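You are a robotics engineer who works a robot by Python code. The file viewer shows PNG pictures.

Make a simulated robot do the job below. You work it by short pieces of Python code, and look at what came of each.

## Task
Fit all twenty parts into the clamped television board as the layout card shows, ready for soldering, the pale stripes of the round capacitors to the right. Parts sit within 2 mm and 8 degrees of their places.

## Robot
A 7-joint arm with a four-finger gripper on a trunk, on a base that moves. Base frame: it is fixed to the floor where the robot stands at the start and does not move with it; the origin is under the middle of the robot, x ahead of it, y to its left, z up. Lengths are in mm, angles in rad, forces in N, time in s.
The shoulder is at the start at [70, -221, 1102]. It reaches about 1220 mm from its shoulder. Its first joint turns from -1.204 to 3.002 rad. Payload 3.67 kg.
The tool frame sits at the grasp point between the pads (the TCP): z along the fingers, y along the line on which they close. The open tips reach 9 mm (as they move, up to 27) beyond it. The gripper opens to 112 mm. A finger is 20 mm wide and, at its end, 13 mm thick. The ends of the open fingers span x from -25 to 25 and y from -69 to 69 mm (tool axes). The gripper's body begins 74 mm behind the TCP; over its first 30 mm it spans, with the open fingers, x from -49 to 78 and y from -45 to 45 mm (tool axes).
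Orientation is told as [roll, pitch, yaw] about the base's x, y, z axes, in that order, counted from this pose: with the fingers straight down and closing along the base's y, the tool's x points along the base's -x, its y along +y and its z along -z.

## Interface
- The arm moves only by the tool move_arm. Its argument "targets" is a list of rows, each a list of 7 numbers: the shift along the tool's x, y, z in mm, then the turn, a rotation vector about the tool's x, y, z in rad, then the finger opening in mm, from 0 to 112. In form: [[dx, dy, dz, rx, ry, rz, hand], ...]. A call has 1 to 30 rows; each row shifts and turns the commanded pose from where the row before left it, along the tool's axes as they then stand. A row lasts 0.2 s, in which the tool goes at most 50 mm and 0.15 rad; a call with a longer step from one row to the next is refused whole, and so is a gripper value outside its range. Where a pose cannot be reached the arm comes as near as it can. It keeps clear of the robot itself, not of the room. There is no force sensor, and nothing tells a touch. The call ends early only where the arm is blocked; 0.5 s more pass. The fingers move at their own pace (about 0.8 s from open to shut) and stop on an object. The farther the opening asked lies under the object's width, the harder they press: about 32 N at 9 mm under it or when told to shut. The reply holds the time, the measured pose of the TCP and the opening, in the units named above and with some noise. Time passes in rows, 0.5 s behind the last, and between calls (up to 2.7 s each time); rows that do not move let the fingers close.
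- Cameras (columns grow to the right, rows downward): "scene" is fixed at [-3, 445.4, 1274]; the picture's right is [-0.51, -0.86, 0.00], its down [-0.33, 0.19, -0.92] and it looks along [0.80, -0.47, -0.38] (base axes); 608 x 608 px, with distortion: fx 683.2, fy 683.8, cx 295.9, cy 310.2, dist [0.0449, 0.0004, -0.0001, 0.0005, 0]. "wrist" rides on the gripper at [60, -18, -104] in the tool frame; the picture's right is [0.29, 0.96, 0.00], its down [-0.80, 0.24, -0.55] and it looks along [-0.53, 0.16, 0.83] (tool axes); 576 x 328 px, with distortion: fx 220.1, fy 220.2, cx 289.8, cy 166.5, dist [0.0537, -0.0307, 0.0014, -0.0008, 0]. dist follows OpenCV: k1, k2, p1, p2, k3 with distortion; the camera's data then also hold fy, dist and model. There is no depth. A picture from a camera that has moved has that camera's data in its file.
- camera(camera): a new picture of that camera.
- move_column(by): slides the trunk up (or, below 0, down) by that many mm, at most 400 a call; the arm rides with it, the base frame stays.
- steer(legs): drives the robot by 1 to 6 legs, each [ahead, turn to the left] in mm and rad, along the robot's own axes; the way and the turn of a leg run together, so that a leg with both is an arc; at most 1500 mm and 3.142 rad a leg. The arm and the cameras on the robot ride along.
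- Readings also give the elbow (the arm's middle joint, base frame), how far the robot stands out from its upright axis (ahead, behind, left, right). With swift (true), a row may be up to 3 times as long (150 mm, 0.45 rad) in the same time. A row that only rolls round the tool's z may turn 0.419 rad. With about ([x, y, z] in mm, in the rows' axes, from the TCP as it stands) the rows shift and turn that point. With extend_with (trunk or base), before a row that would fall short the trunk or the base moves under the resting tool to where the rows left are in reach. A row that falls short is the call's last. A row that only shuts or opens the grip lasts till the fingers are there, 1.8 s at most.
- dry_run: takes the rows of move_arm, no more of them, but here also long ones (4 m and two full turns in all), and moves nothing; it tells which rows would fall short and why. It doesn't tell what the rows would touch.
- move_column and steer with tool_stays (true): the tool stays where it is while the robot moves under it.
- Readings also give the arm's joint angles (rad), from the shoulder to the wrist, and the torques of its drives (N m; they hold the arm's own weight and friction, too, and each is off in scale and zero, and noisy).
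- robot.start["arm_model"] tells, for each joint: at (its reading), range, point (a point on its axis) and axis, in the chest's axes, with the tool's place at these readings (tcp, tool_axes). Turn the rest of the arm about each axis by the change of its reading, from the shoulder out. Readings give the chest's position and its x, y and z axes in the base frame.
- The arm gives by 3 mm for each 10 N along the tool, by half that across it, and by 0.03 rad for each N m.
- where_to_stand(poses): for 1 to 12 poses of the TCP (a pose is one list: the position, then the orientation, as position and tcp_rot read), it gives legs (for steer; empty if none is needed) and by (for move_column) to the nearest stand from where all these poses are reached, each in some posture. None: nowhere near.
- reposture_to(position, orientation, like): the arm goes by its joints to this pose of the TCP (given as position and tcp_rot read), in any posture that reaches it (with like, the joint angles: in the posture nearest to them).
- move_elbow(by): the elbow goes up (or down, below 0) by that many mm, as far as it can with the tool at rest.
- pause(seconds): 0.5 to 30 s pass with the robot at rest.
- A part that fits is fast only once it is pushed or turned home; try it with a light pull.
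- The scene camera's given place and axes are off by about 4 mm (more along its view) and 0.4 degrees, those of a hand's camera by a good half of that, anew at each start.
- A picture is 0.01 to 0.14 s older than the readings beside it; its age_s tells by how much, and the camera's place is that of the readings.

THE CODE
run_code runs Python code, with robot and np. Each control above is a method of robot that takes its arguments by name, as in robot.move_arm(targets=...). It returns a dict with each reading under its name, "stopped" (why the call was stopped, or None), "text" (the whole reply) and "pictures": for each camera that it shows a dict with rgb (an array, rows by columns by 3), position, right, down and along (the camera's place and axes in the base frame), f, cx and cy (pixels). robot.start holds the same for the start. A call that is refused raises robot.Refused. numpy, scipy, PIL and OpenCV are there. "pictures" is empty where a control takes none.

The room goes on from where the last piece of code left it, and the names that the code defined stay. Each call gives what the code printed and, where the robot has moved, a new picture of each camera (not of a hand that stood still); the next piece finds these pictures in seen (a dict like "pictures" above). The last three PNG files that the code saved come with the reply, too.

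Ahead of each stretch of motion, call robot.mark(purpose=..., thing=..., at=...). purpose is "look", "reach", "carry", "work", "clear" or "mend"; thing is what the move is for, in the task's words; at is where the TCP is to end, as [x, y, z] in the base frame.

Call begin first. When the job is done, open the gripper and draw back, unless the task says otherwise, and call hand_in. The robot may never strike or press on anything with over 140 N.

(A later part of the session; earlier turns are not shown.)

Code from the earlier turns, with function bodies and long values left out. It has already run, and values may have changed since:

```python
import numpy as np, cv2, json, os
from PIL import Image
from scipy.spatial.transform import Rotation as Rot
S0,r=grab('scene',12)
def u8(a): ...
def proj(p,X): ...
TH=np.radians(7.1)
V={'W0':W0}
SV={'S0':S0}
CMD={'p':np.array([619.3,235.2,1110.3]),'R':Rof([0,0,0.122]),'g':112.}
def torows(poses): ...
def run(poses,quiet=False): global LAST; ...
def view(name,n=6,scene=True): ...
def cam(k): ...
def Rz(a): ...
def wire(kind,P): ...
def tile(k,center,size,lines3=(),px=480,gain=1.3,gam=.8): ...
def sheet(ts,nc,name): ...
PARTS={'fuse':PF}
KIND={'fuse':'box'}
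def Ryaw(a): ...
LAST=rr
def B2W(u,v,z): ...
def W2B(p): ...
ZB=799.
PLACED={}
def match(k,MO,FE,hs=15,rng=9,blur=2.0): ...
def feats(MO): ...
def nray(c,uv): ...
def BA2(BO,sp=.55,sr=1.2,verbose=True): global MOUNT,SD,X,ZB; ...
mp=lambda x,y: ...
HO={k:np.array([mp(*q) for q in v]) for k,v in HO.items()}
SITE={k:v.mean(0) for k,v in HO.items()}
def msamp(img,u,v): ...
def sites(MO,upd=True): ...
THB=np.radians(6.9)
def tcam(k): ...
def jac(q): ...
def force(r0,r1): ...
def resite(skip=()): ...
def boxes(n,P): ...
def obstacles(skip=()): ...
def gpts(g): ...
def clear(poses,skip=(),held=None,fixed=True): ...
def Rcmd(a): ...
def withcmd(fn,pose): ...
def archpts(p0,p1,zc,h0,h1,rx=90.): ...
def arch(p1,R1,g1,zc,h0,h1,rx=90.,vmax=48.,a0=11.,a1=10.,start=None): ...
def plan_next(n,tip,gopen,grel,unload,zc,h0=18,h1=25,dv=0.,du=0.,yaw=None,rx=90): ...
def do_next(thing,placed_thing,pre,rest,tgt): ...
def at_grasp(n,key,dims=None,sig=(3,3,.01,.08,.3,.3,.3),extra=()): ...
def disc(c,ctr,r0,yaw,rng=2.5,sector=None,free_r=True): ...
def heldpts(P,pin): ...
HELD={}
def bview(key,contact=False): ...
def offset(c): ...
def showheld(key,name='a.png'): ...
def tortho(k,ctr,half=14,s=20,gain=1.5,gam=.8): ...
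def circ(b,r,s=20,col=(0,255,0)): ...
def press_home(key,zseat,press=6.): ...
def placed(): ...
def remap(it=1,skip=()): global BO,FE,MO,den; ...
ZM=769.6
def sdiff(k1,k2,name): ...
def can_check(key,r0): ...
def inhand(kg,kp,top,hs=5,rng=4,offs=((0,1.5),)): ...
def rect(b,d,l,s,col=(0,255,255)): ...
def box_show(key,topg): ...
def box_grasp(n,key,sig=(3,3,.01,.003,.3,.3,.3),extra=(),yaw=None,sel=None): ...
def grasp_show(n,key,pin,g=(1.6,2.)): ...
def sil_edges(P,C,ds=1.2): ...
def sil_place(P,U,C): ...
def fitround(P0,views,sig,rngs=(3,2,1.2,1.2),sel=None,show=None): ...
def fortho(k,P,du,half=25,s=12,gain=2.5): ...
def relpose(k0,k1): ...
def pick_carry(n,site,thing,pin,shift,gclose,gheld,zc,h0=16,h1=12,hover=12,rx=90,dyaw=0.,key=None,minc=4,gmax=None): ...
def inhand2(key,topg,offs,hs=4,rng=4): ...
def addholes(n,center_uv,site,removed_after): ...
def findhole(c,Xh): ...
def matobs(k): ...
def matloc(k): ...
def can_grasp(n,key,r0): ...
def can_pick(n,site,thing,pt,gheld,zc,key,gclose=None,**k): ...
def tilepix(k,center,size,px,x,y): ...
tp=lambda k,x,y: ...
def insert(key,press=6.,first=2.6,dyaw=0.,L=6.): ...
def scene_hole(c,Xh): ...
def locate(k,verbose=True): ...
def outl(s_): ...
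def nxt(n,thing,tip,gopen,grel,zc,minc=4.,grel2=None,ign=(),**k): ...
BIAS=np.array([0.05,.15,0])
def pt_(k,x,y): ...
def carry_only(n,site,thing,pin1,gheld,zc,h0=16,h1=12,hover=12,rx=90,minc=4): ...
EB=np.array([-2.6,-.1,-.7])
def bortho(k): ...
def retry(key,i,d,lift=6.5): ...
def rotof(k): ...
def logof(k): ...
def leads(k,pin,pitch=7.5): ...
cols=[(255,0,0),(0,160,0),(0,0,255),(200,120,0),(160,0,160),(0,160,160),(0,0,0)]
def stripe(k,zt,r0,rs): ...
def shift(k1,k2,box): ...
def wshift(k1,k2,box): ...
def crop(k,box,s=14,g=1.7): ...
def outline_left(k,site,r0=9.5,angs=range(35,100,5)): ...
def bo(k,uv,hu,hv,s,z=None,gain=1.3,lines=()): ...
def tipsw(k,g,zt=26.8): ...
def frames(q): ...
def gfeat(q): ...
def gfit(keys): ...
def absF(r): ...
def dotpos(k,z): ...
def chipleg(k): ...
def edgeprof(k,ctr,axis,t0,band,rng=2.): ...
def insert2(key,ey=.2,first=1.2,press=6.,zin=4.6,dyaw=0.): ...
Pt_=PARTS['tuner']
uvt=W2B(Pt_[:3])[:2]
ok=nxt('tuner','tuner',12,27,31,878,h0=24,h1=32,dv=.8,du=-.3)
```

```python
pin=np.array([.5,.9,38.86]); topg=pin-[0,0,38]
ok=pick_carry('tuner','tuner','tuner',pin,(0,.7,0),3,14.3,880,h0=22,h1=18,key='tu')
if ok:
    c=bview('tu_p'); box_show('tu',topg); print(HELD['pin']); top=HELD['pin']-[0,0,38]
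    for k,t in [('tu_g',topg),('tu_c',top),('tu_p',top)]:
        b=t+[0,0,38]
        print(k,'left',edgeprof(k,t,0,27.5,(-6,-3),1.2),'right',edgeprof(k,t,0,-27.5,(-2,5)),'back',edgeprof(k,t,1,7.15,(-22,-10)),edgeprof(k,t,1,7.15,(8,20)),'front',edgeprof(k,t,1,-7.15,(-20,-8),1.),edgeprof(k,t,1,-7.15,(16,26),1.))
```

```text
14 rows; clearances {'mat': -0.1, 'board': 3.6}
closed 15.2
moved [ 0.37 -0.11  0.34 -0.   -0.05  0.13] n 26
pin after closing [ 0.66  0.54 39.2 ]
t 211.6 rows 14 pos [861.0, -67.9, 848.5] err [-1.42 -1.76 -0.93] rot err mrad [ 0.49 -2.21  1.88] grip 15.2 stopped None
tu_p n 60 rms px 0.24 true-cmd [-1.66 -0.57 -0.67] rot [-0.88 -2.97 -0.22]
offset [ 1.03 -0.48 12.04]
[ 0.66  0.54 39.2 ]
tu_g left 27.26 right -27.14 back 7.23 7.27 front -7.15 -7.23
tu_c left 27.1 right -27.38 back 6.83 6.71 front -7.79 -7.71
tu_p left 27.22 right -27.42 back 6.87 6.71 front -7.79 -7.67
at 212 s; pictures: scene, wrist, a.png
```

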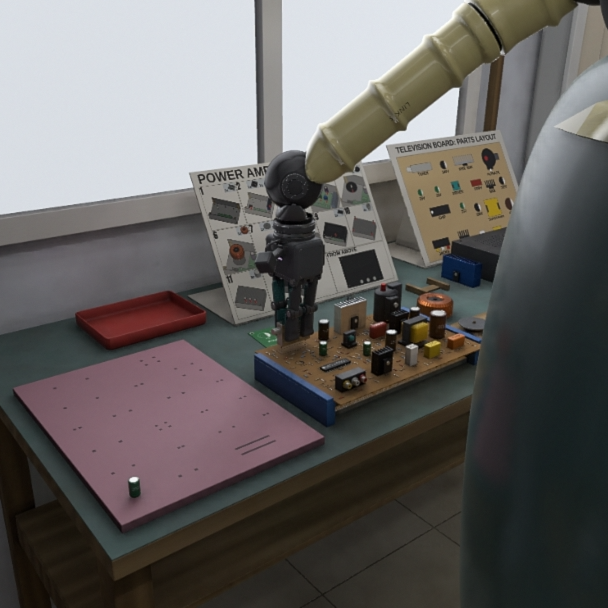

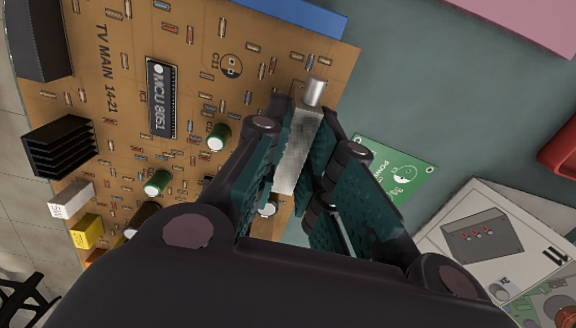

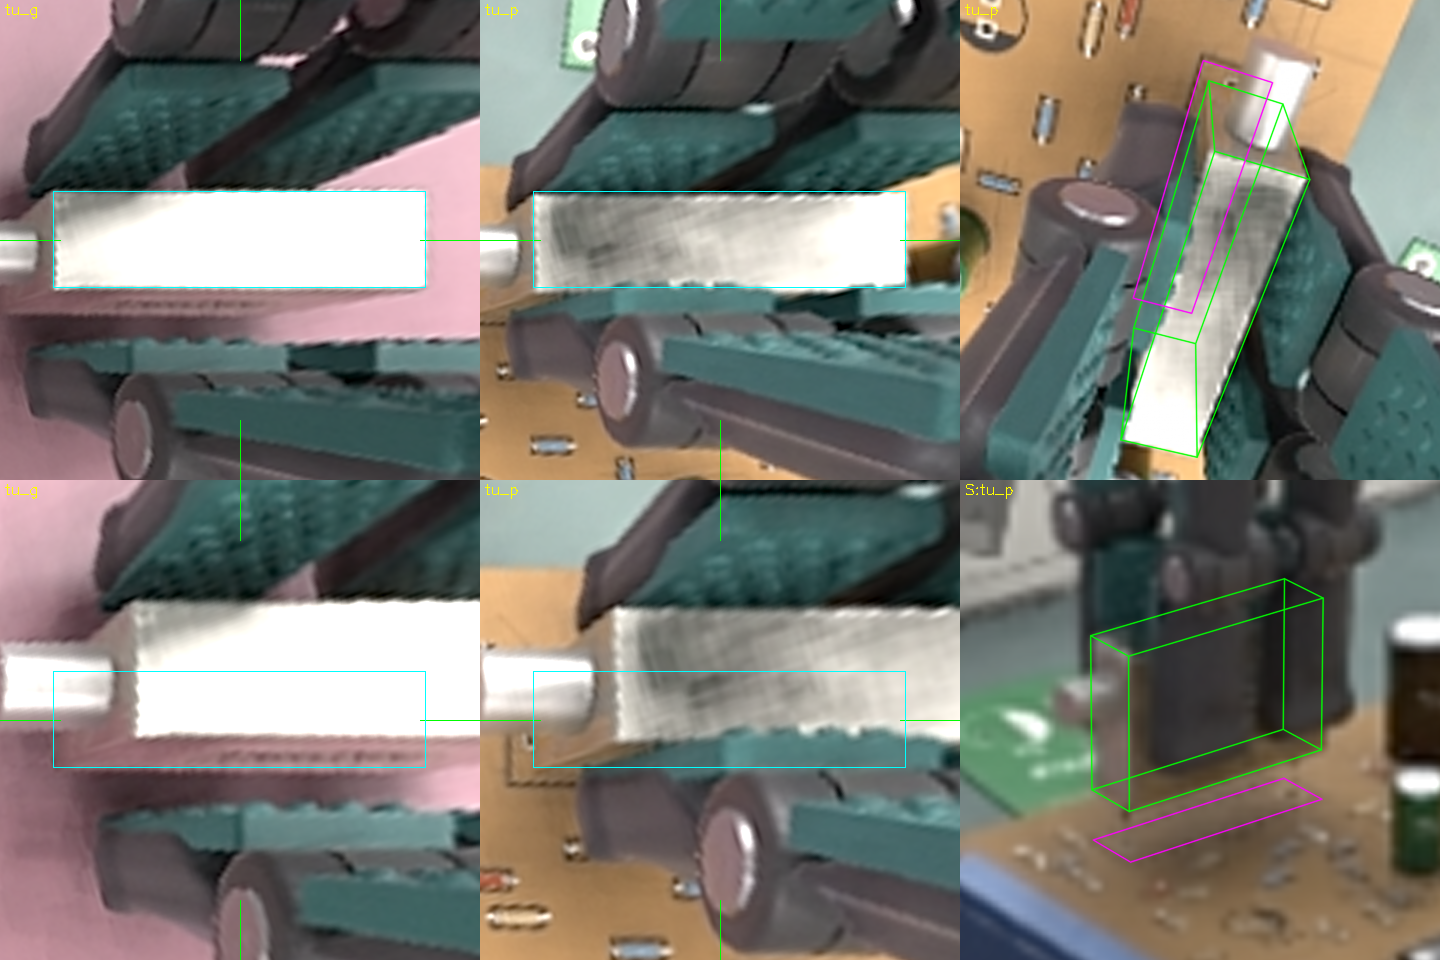

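```python
HELD['pin'][:2]=[.56,.1]
ok=insert2('tu',ey=-.1); print(ok); showheld('tu_s' if 'tu_s' in V else 'tu_e0')
```

```text
tu_e0 n 56 rms px 0.24 true-cmd [-1.77  0.13  2.79] rot [-2.27 -6.06  0.78]
entered: offset [0.1  0.32 4.49] force [-0.35 -3.28 10.35]
tu_s n 57 rms px 0.29 true-cmd [-1.72  0.02  5.88] rot [-1.06 -6.74  0.91]
pressed: offset [ 0.17  0.25 -0.12] force [ 3.19 -1.38 14.38] grip 15.2
True
at 213 s; pictures: scene, wrist, a.png
```

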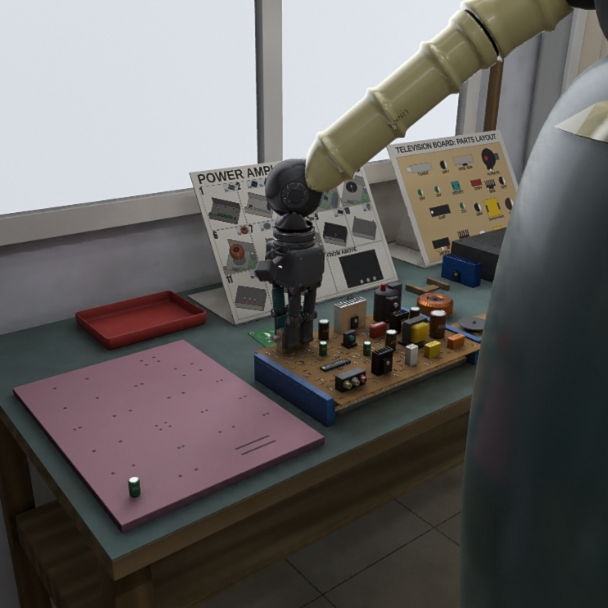

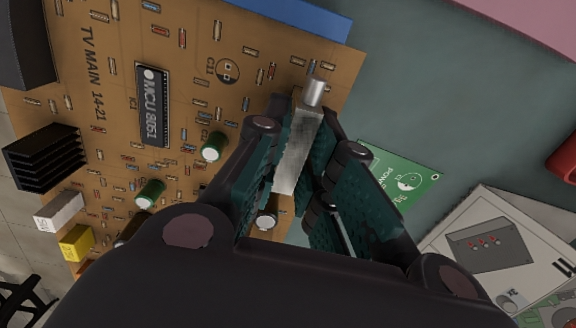

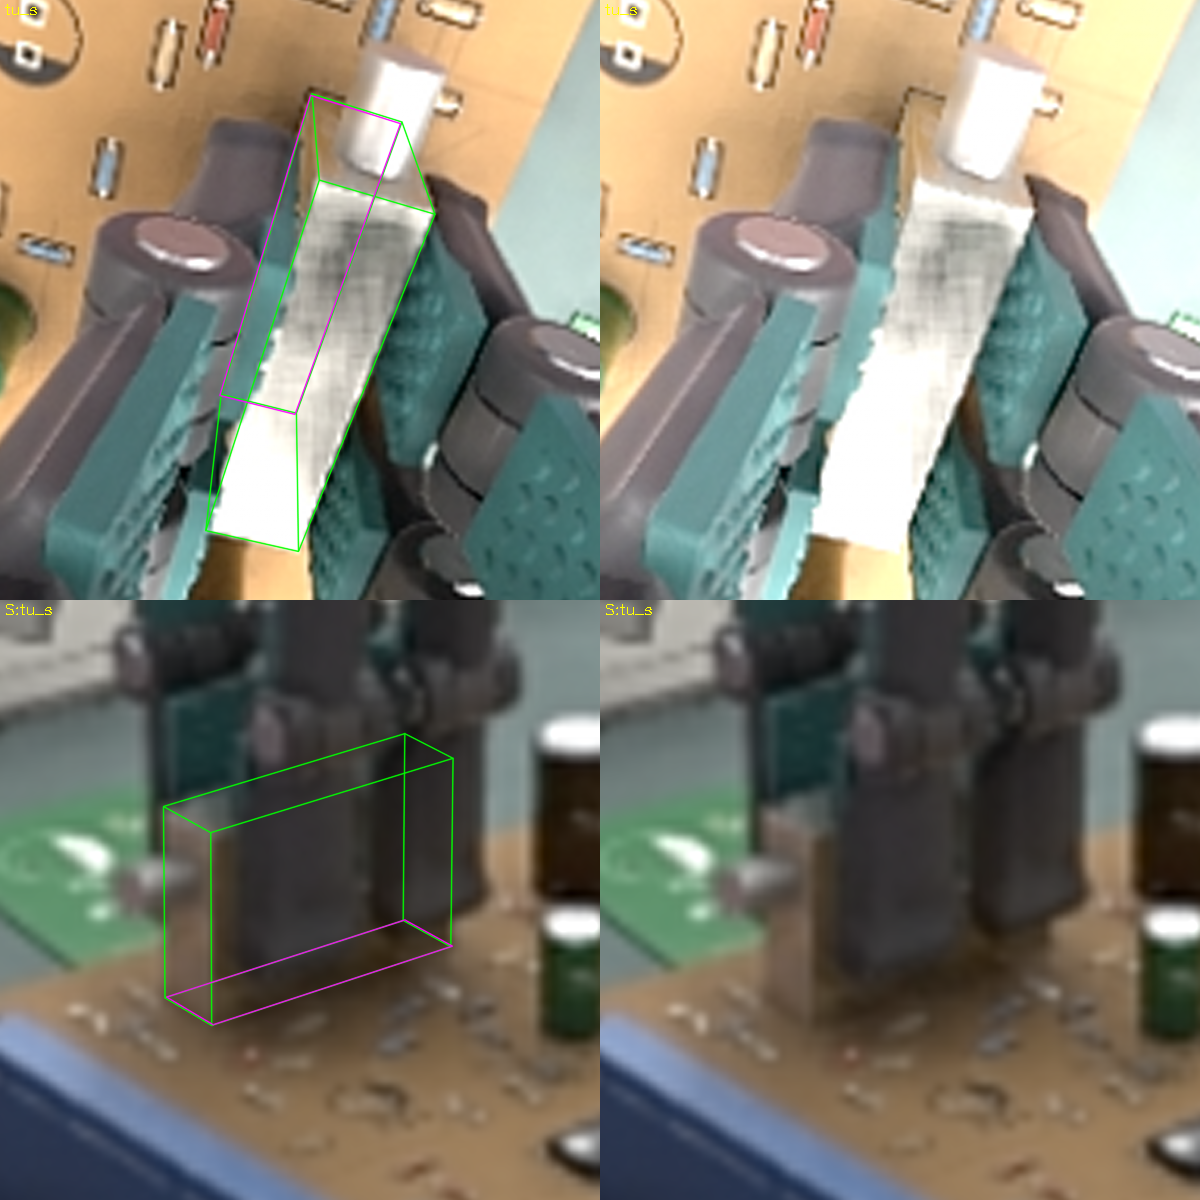

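```python
placed(); addholes('tuner',W2B(HELD['P'][:3])[:2],'tuner','tu_p'); HELD['unload']=5.9
ok=nxt('green1','small green capacitor',6,25,23,880,h0=32,h1=18,dv=.8,du=-.4)
if ok: pt=can_grasp('green1','g1_g',4.9)
```

```text
14 rows; clearances {'tuner': 3.6, 'green1': 5.5, 'mat': 5.7, 'board': 12.7}
released, opening 23.2
t 217.3 rows 14 pos [661.1, 263.3, 804.0] err [-1.13 -0.69  0.83] rot err mrad [ 0.77  3.87 -0.14] grip 25.0 stopped None
matloc ['h_fuse0', 'h_fuse1'] [-0.14 -0.13  0.06 -0.03  0.02 -0.05]
lid r 4.87 stripe -2.2 err 0.06 vs map [0.75 0.14] top in tool [ 0.57  1.04 12.51] true-cmd [-2.   -0.38 -0.26]
at 217 s; pictures: scene, wrist, a.png
```

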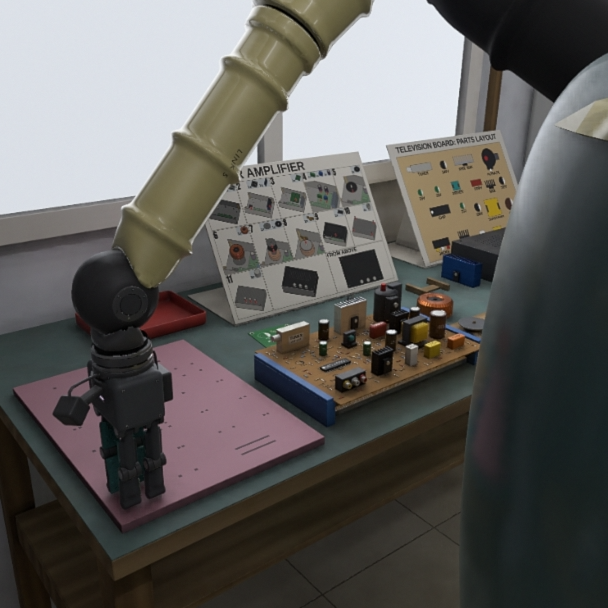

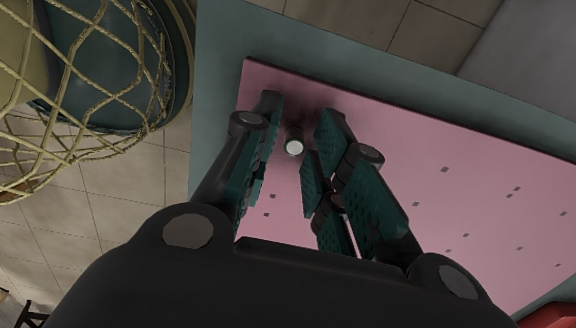

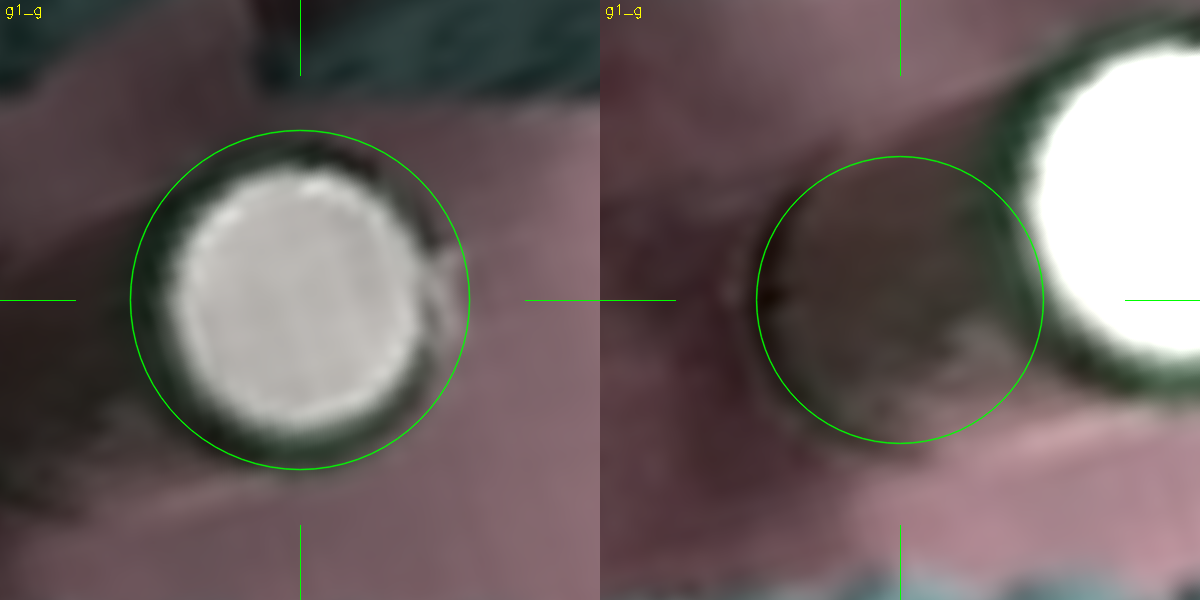

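```python
VC=np.array([-.7,.2])
ok=can_pick('green1','C11','small green capacitor',pt,8,868,'g1',gclose=0,h0=26,h1=16)
if ok:
    c=bview('g1_p'); print(offset(c),W2B(c['t'])-[*SITE['C11'],0]); zt=HELD['pin'][2]-20.8
    ts=[];im=np.full((450,900,3),255,np.uint8)
    for d in range(-40,41,10): cv2.line(im,(450+d*10,0),(450+d*10,450),(200,200,200) if d else (90,90,90),1)
    for i,(k,z_) in enumerate([('g3_p',11.8),('g2_p',12.0),('g2_s',12.0),('g1_g',12.5),('g1_c',zt),('g1_p',zt)]):
        ct,a_,pr=stripe(k,z_,4.9,(5.6,5.8,6.0)); cv2.polylines(im,[np.c_[450+a_*10,445-pr*3].astype(np.int32)],False,cols[i],1,cv2.LINE_AA); cv2.putText(im,k+' %.2f %.2f'%tuple(ct[:2]),(5,18+18*i),0,.5,cols[i],1)
        ts.append(tortho(k,np.array([-.7,.25,z_]),half=9,s=25,gain=1.5))
    Image.fromarray(im).save('b.png'); sheet(ts,3,'a.png')
```

```text
14 rows; clearances {'mat': -0.3, 'board': 3.6}
closed 6.8
moved [ 0.04  1.05  0.86 -0.01  0.34  0.32] n 9
pin after closing [-0.47  0.89 34.17]
t 221.2 rows 14 pos [808.8, -47.2, 844.4] err [-2.52 -0.11 -0.  ] rot err mrad [ 1.01  1.88 -0.13] grip 6.8 stopped None
g1_p n 31 rms px 0.57 true-cmd [-3.11  1.16 -1.19] rot [ 0.08  1.62 -0.08]
[-0.36  1.48 11.51] [ -1.2    1.94 843.21]
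at 221 s; pictures: scene, wrist, b.png, a.png
```

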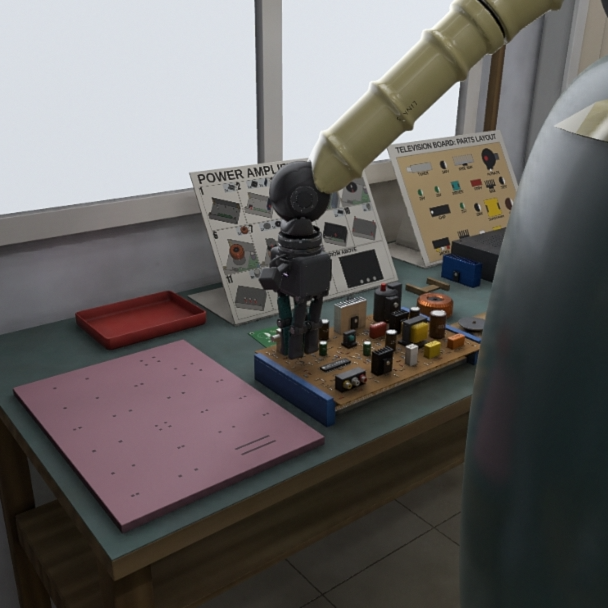

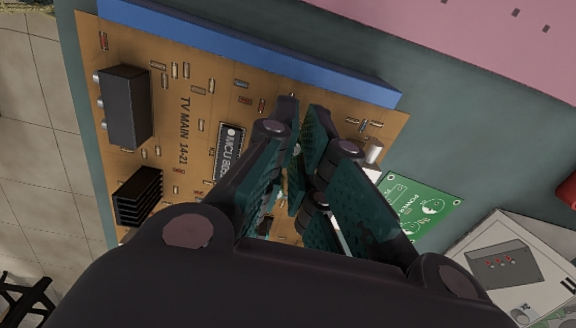

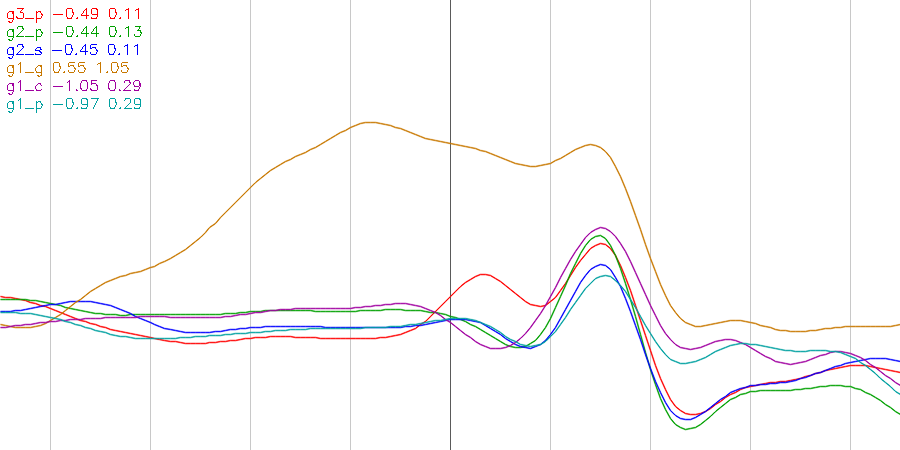

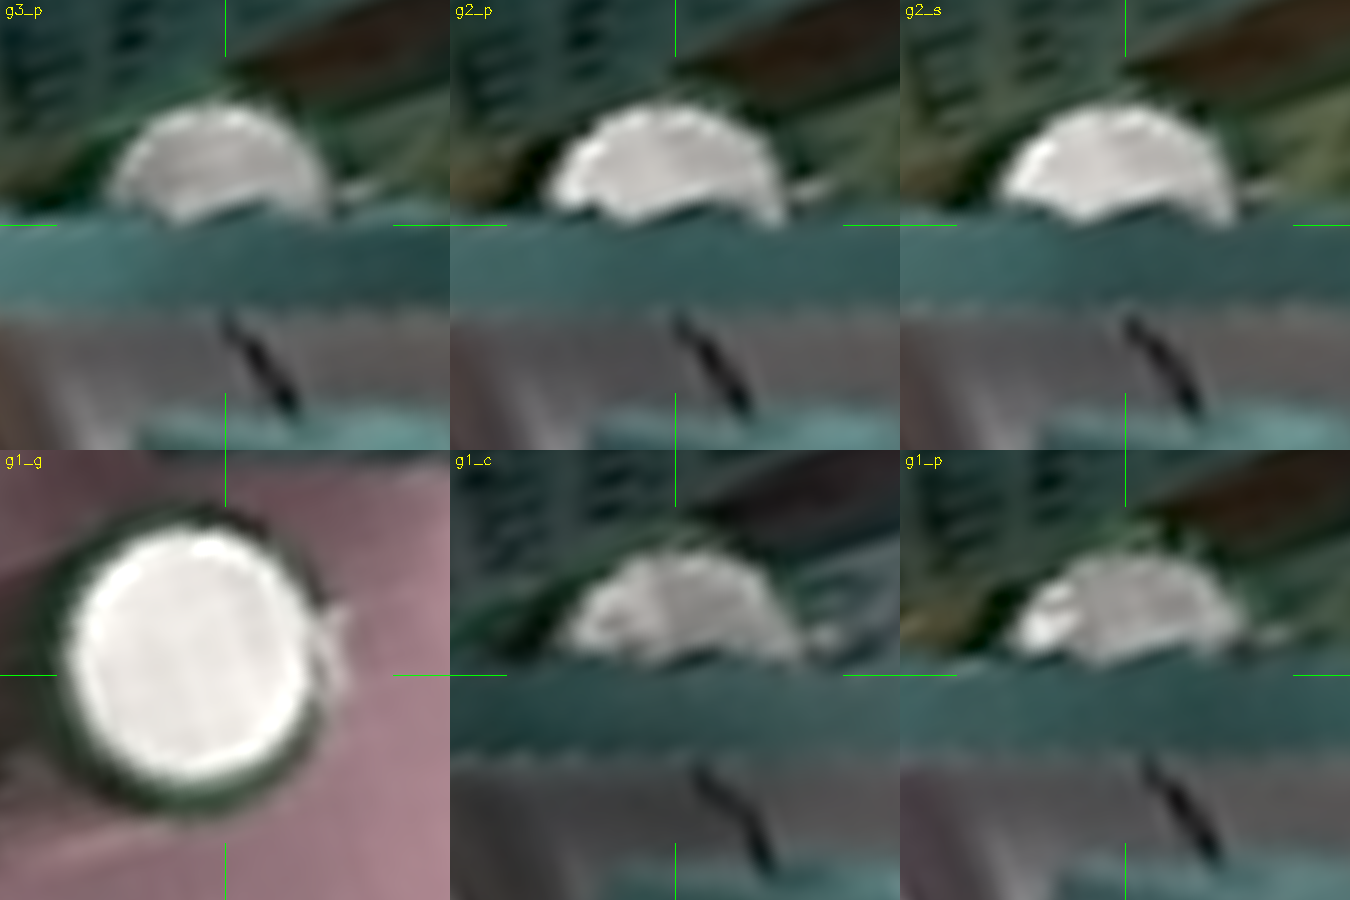

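```python
HELD['pin']=np.array([-.68,0.,33.2])
for k in ['tu_p','tu_s','g1_p']:
    ct,r_,_,e_=disc(cam(k),B2W(SITE['chip'][0],SITE['chip'][1]+23,ZB+3.8),2.6,THB+np.pi,rng=1.2); print(k,'chip dot',W2B(ct)-[*SITE['chip'],0],r_)
print(offset(cam('g1_p')))
Image.fromarray(np.vstack([bo(k,[33,117],62,16,7,gain=1.5).transpose(1,0,2).copy() for k in ['ch_s','ch_p','ja_p','tu_p','g1_p']])).save('a.png')
def bpatch(k,uv,h=7,s=8):
    c=cam(k); t=h-(np.arange(2*h*s)+.5)/s; Vv,Uu=np.meshgrid(uv[1]+t,uv[0]+t); q=proj(c,B2W(0,0,ZB)+np.stack([Uu,Vv,0*Uu],-1)@Rz(TH).T).astype(np.float32); return cv2.GaussianBlur(cv2.remap(c['rgb'].mean(2).astype(np.float32),q[...,0],q[...,1],cv2.INTER_CUBIC),(0,0),3)
sheet([bo(k,[20,105],60,35,7,gain=1.5) for k in ['ch_s','g1_p']],2,'a.png')
```

```text
tu_p chip dot [  0.04  23.35 801.33] 2.5896983541705865
tu_s chip dot [  0.03  23.29 801.33] 2.5702288532895956
g1_p chip dot [  0.07  23.29 801.33] 2.5355193499536455
[-1.25  1.26 12.47]
at 221 s; pictures: a.png
```

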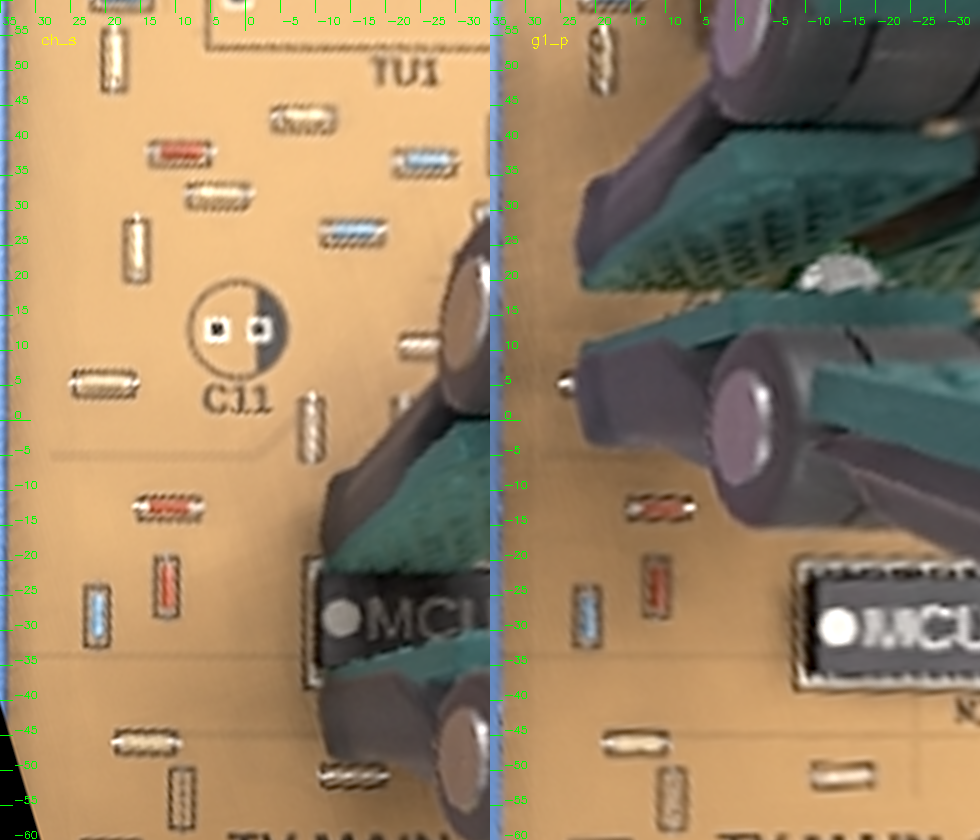

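```python
ok=insert2('g1',ey=.4,first=1.0,zin=4.7); print(ok); k='g1_s' if 'g1_s' in V else 'g1_e0'; print(W2B(cam(k)['t'])-[*SITE['C11'],0],stripe(k,12.4,4.9,(5.6,))[0]); showheld(k)
```

```text
g1_e0 n 30 rms px 0.45 true-cmd [-2.51  0.27  0.65] rot [ 1.11  1.2  -1.25]
entered: offset [-0.05  0.07  2.15] force [ 0.53 -0.97  5.26]
g1_s n 28 rms px 0.45 true-cmd [-2.52  0.02  6.21] rot [ 0.7  -1.99 -1.39]
pressed: offset [ 0.01 -0.21  0.21] force [ 1.41 -3.81 14.54] grip 6.8
True
[ -0.06   0.46 830.94] [-0.45  0.07 12.4 ]
at 223 s; pictures: scene, wrist, a.png
```

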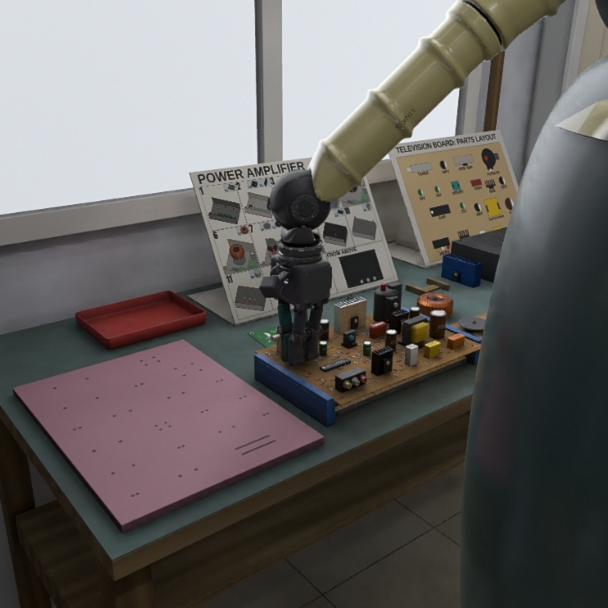

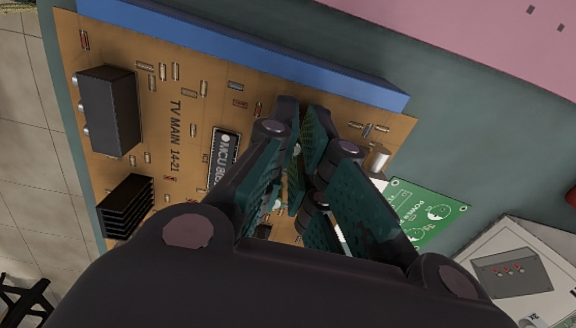

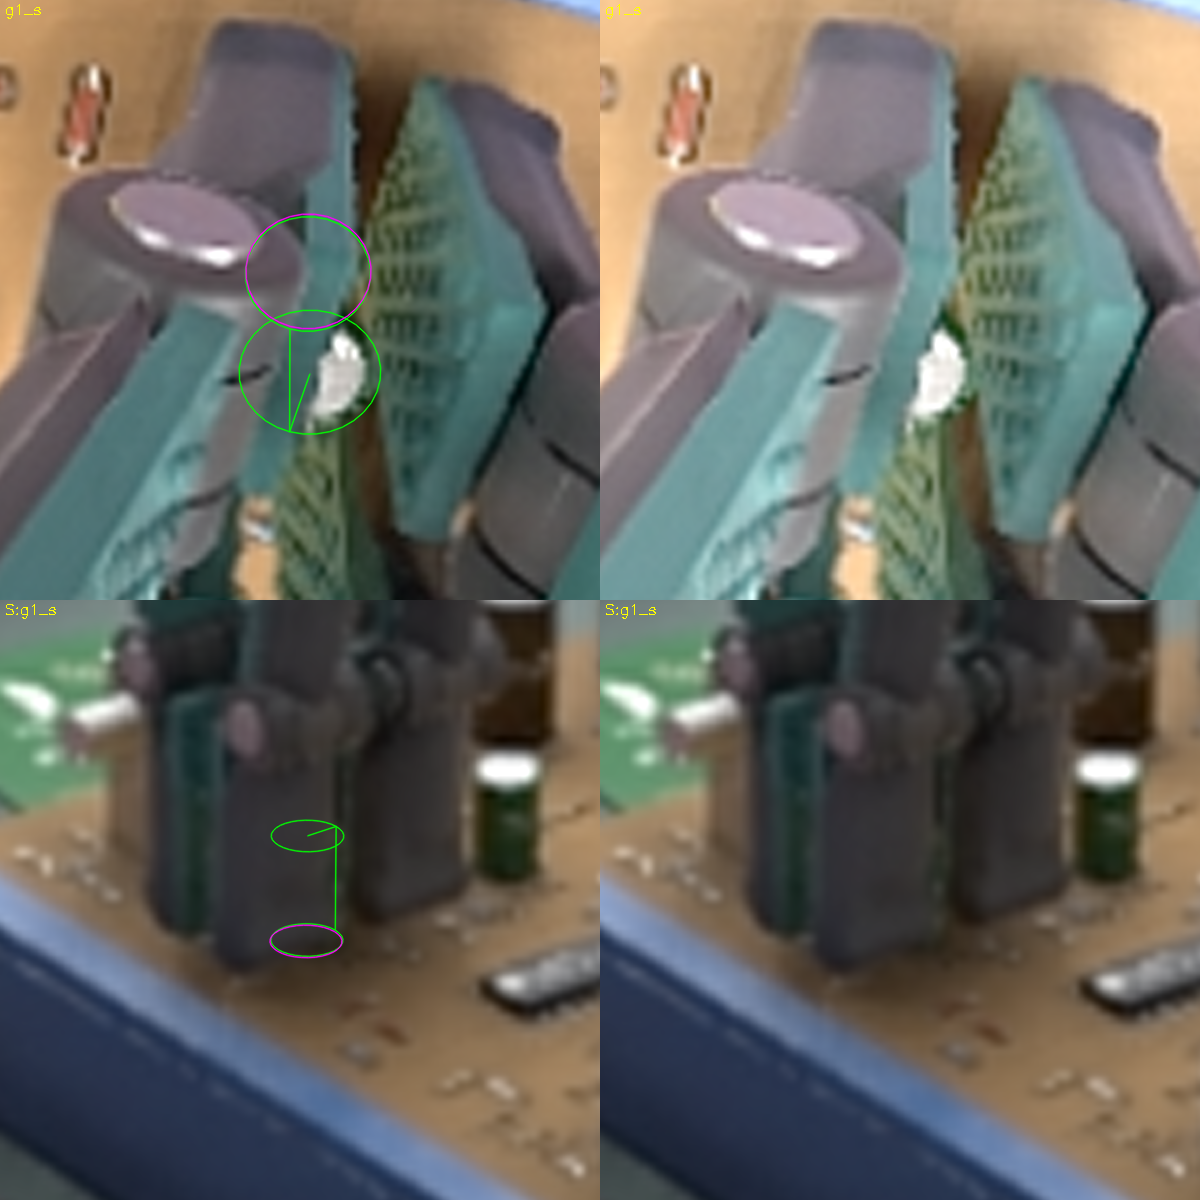

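```python
placed(); p1=CMD['p']+[0,0,6.2]; R_=CMD['R']; pre=[(p1,R_,CMD['g']),(p1,R_,20.)]
tgt=B2W(-10,75,ZB+185); rest=[]
for z_,f,g_ in [(8,0,20),(26,0,20),(55,.12,30),(90,.4,55),(122,.72,80),(143,.93,96),(None,1,100)]:
    q=p1*(1-f)+(tgt-EB)*f; q[2]=(tgt-EB)[2] if z_ is None else p1[2]+z_; rest.append((q,R_,float(g_)))
print(withcmd(lambda:clear(rest),pre[-1])); d=robot.dry_run(targets=torows(pre+rest))['text']; print(d[:80])
if 'every row is in reach' in d:
    robot.mark(purpose='clear',thing='small green capacitor',at=tgt.tolist()); run(pre,quiet=True); run(rest)
    view('fin',n=16); V['fin']['placed']=list(PLACED); V['fin']['contact']=False; c=locate('fin')
    Image.fromarray(u8(cv2.resize(255*np.clip(V['fin']['rgb'][:260,100:480]*1.4/255,0,1)**.85,None,fx=4,fy=4,interpolation=cv2.INTER_CUBIC))).save('a.png')
    Image.fromarray(u8(cv2.resize(255*np.clip(SV['fin']['rgb'][270:430,245:490]*1.5/255,0,1)**.85,None,fx=6,fy=6,interpolation=cv2.INTER_CUBIC))).save('b.png')
```

```text
{'C11': 2.3, 'board': 7.0, 'tuner': 12.1, 'chip': 12.7}
every row is in reach
t 225.5 rows 7 pos [772.3, -84.8, 984.5] err [-1.11 -1.09  1.27] rot err mrad [-0.98  1.64  0.87] grip 100.2 stopped None
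fin n 76 rms px 0.34 true-cmd [-1.98 -0.7   0.08] rot [-2.23 -1.06 -1.93]
at 225 s; pictures: scene, wrist, a.png, b.png
```

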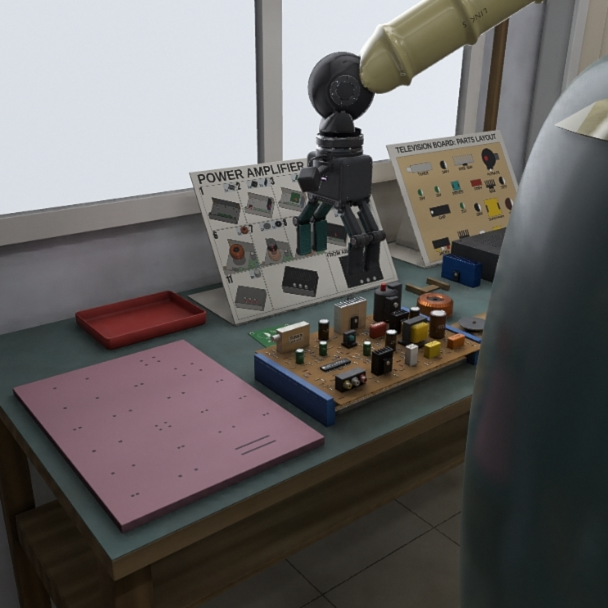

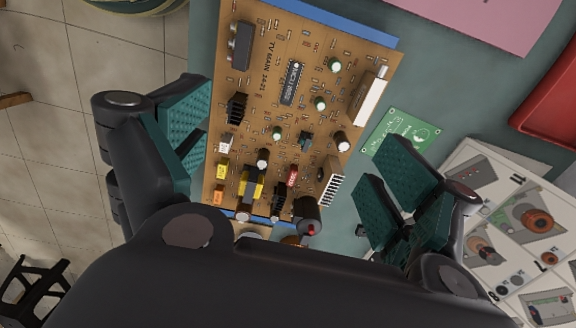

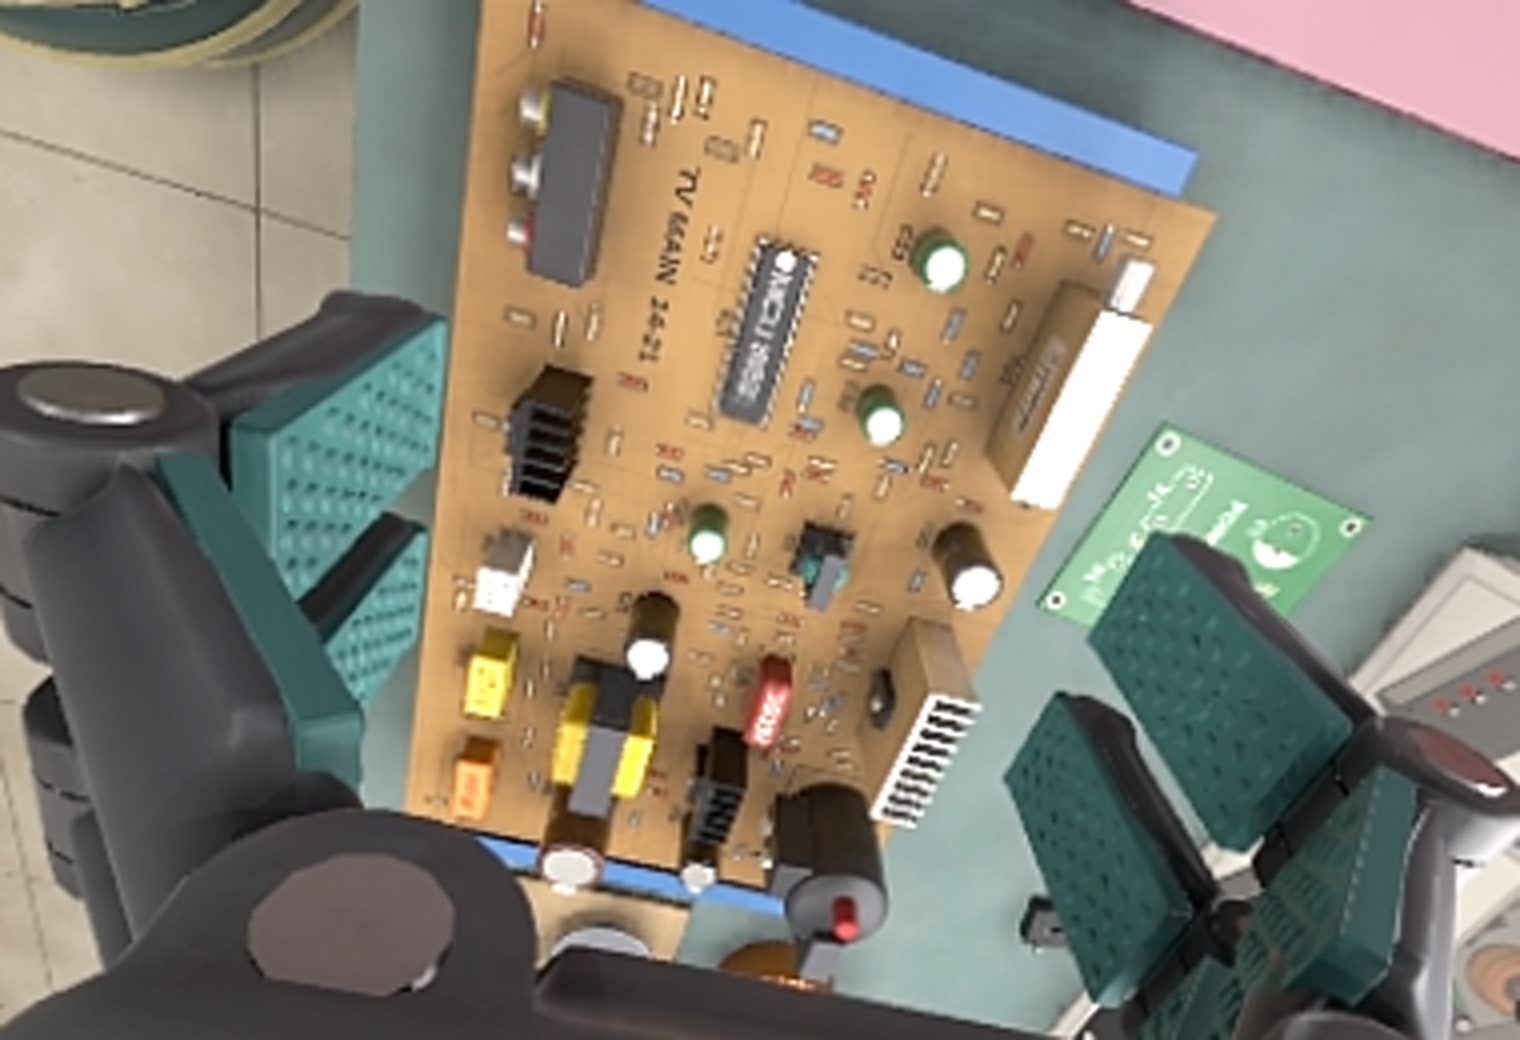

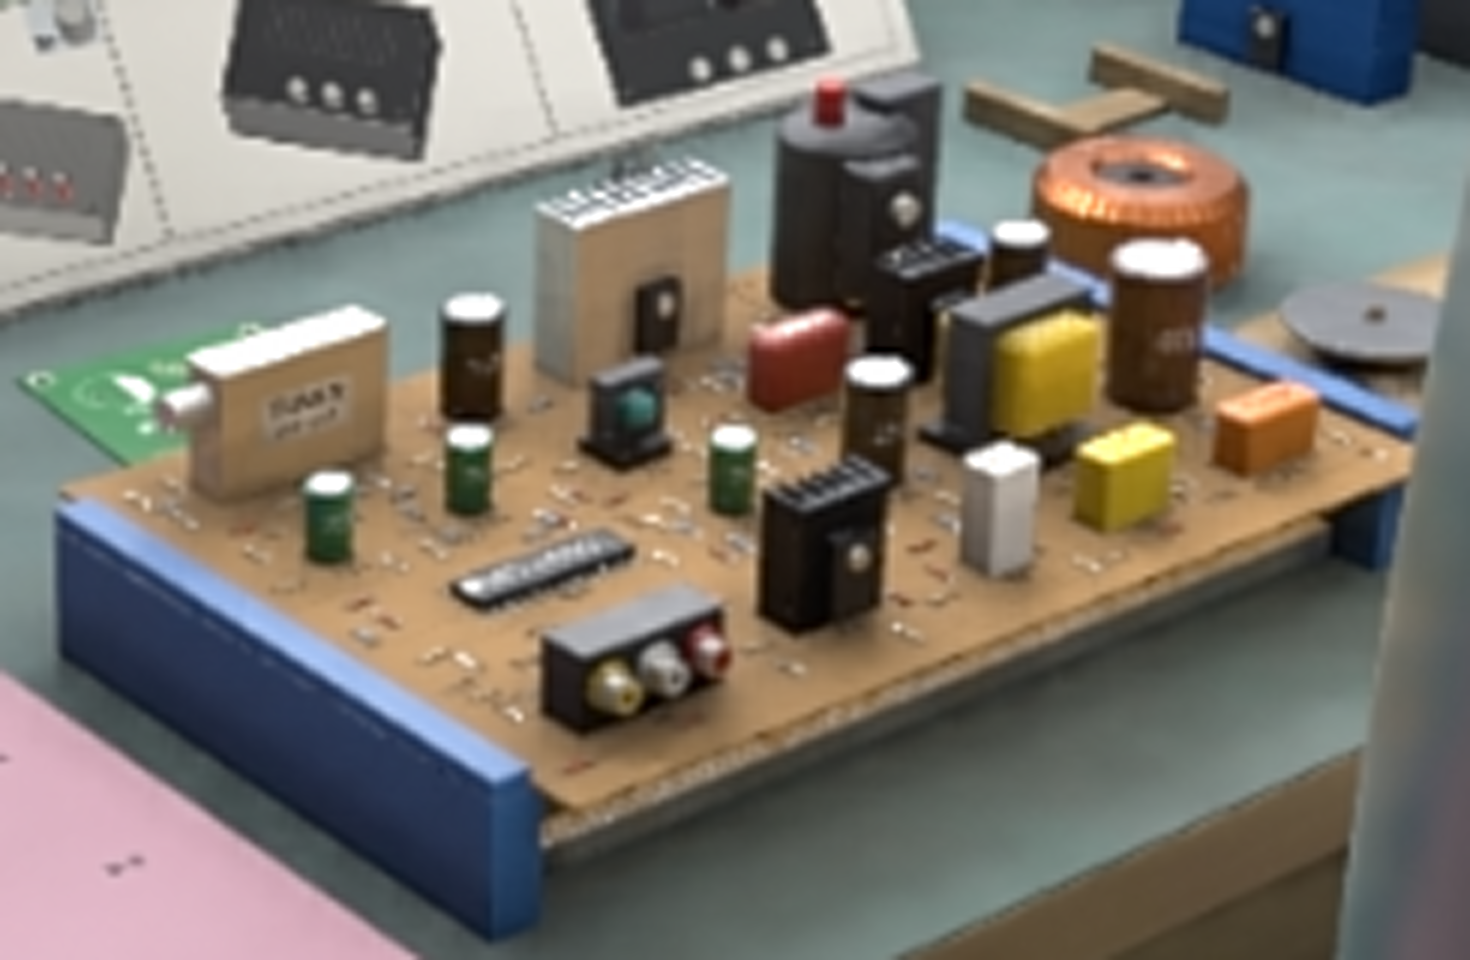

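```python
print(len(PLACED),list(PLACED),list(PARTS))
ts=[]
for s_,P in PLACED.items():
    kd=KIND.get(s_,'box'); sz=max(42,P[6]*1.5,P[5]*1.35); ts.append(tile('S:fin',P[:3]+[0,0,P[6]/2],sz,wire(kd,P),px=300,gain=1.7)); cv2.putText(ts[-1],s_,(4,292),0,.6,(255,255,255),2)
sheet(ts,5,'a.png')
for s_,P in PLACED.items():
    if KIND.get(s_)=='cyl':
        r0={13:4.9,18:6.7}.get(int(round(P[4])),P[4]*.38); ct,r_,sa,e_=disc(cam('fin'),P[:3]+[0,0,P[6]],r0,THB); print(s_,'lid off (u,v)',(W2B(ct)-W2B(P[:3]))[:2].round(2),'r %.1f'%r_)
A=S0['rgb'].astype(np.float32); B=SV['fin']['rgb'].astype(np.float32); B=B*np.median(A[450:,:120])/np.median(B[450:,:120])
Image.fromarray(u8(np.hstack([A*1.3,np.abs(A-B)*4]).clip(0,255))).save('b.png')
Image.fromarray(u8(cv2.resize(255*np.clip(SV['fin']['rgb'][125:272,382:525]*1.3/255,0,1)**.9,None,fx=7,fy=7,interpolation=cv2.INTER_CUBIC))).save('c.png')
```

```text
20 ['fuse', 'C23', 'brown', 'yellow', 'red', 'IC3', 'C21', 'trafo', 'fly', 'wide', 'white', 'driver', 'C13', 'IC2', 'C22', 'C12', 'chip', 'jacks', 'tuner', 'C11'] []
C23 lid off (u,v) [0.15 0.35] r 6.7
brown lid off (u,v) [0.18 0.72] r 10.2
C21 lid off (u,v) [0.34 0.54] r 7.0
C13 lid off (u,v) [-0.05  0.25] r 4.9
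C22 lid off (u,v) [-0.17  0.76] r 6.9
C12 lid off (u,v) [0.02 0.61] r 5.0
C11 lid off (u,v) [ 0.17 -0.12] r 5.0
at 225 s; pictures: a.png, b.png, c.png
```

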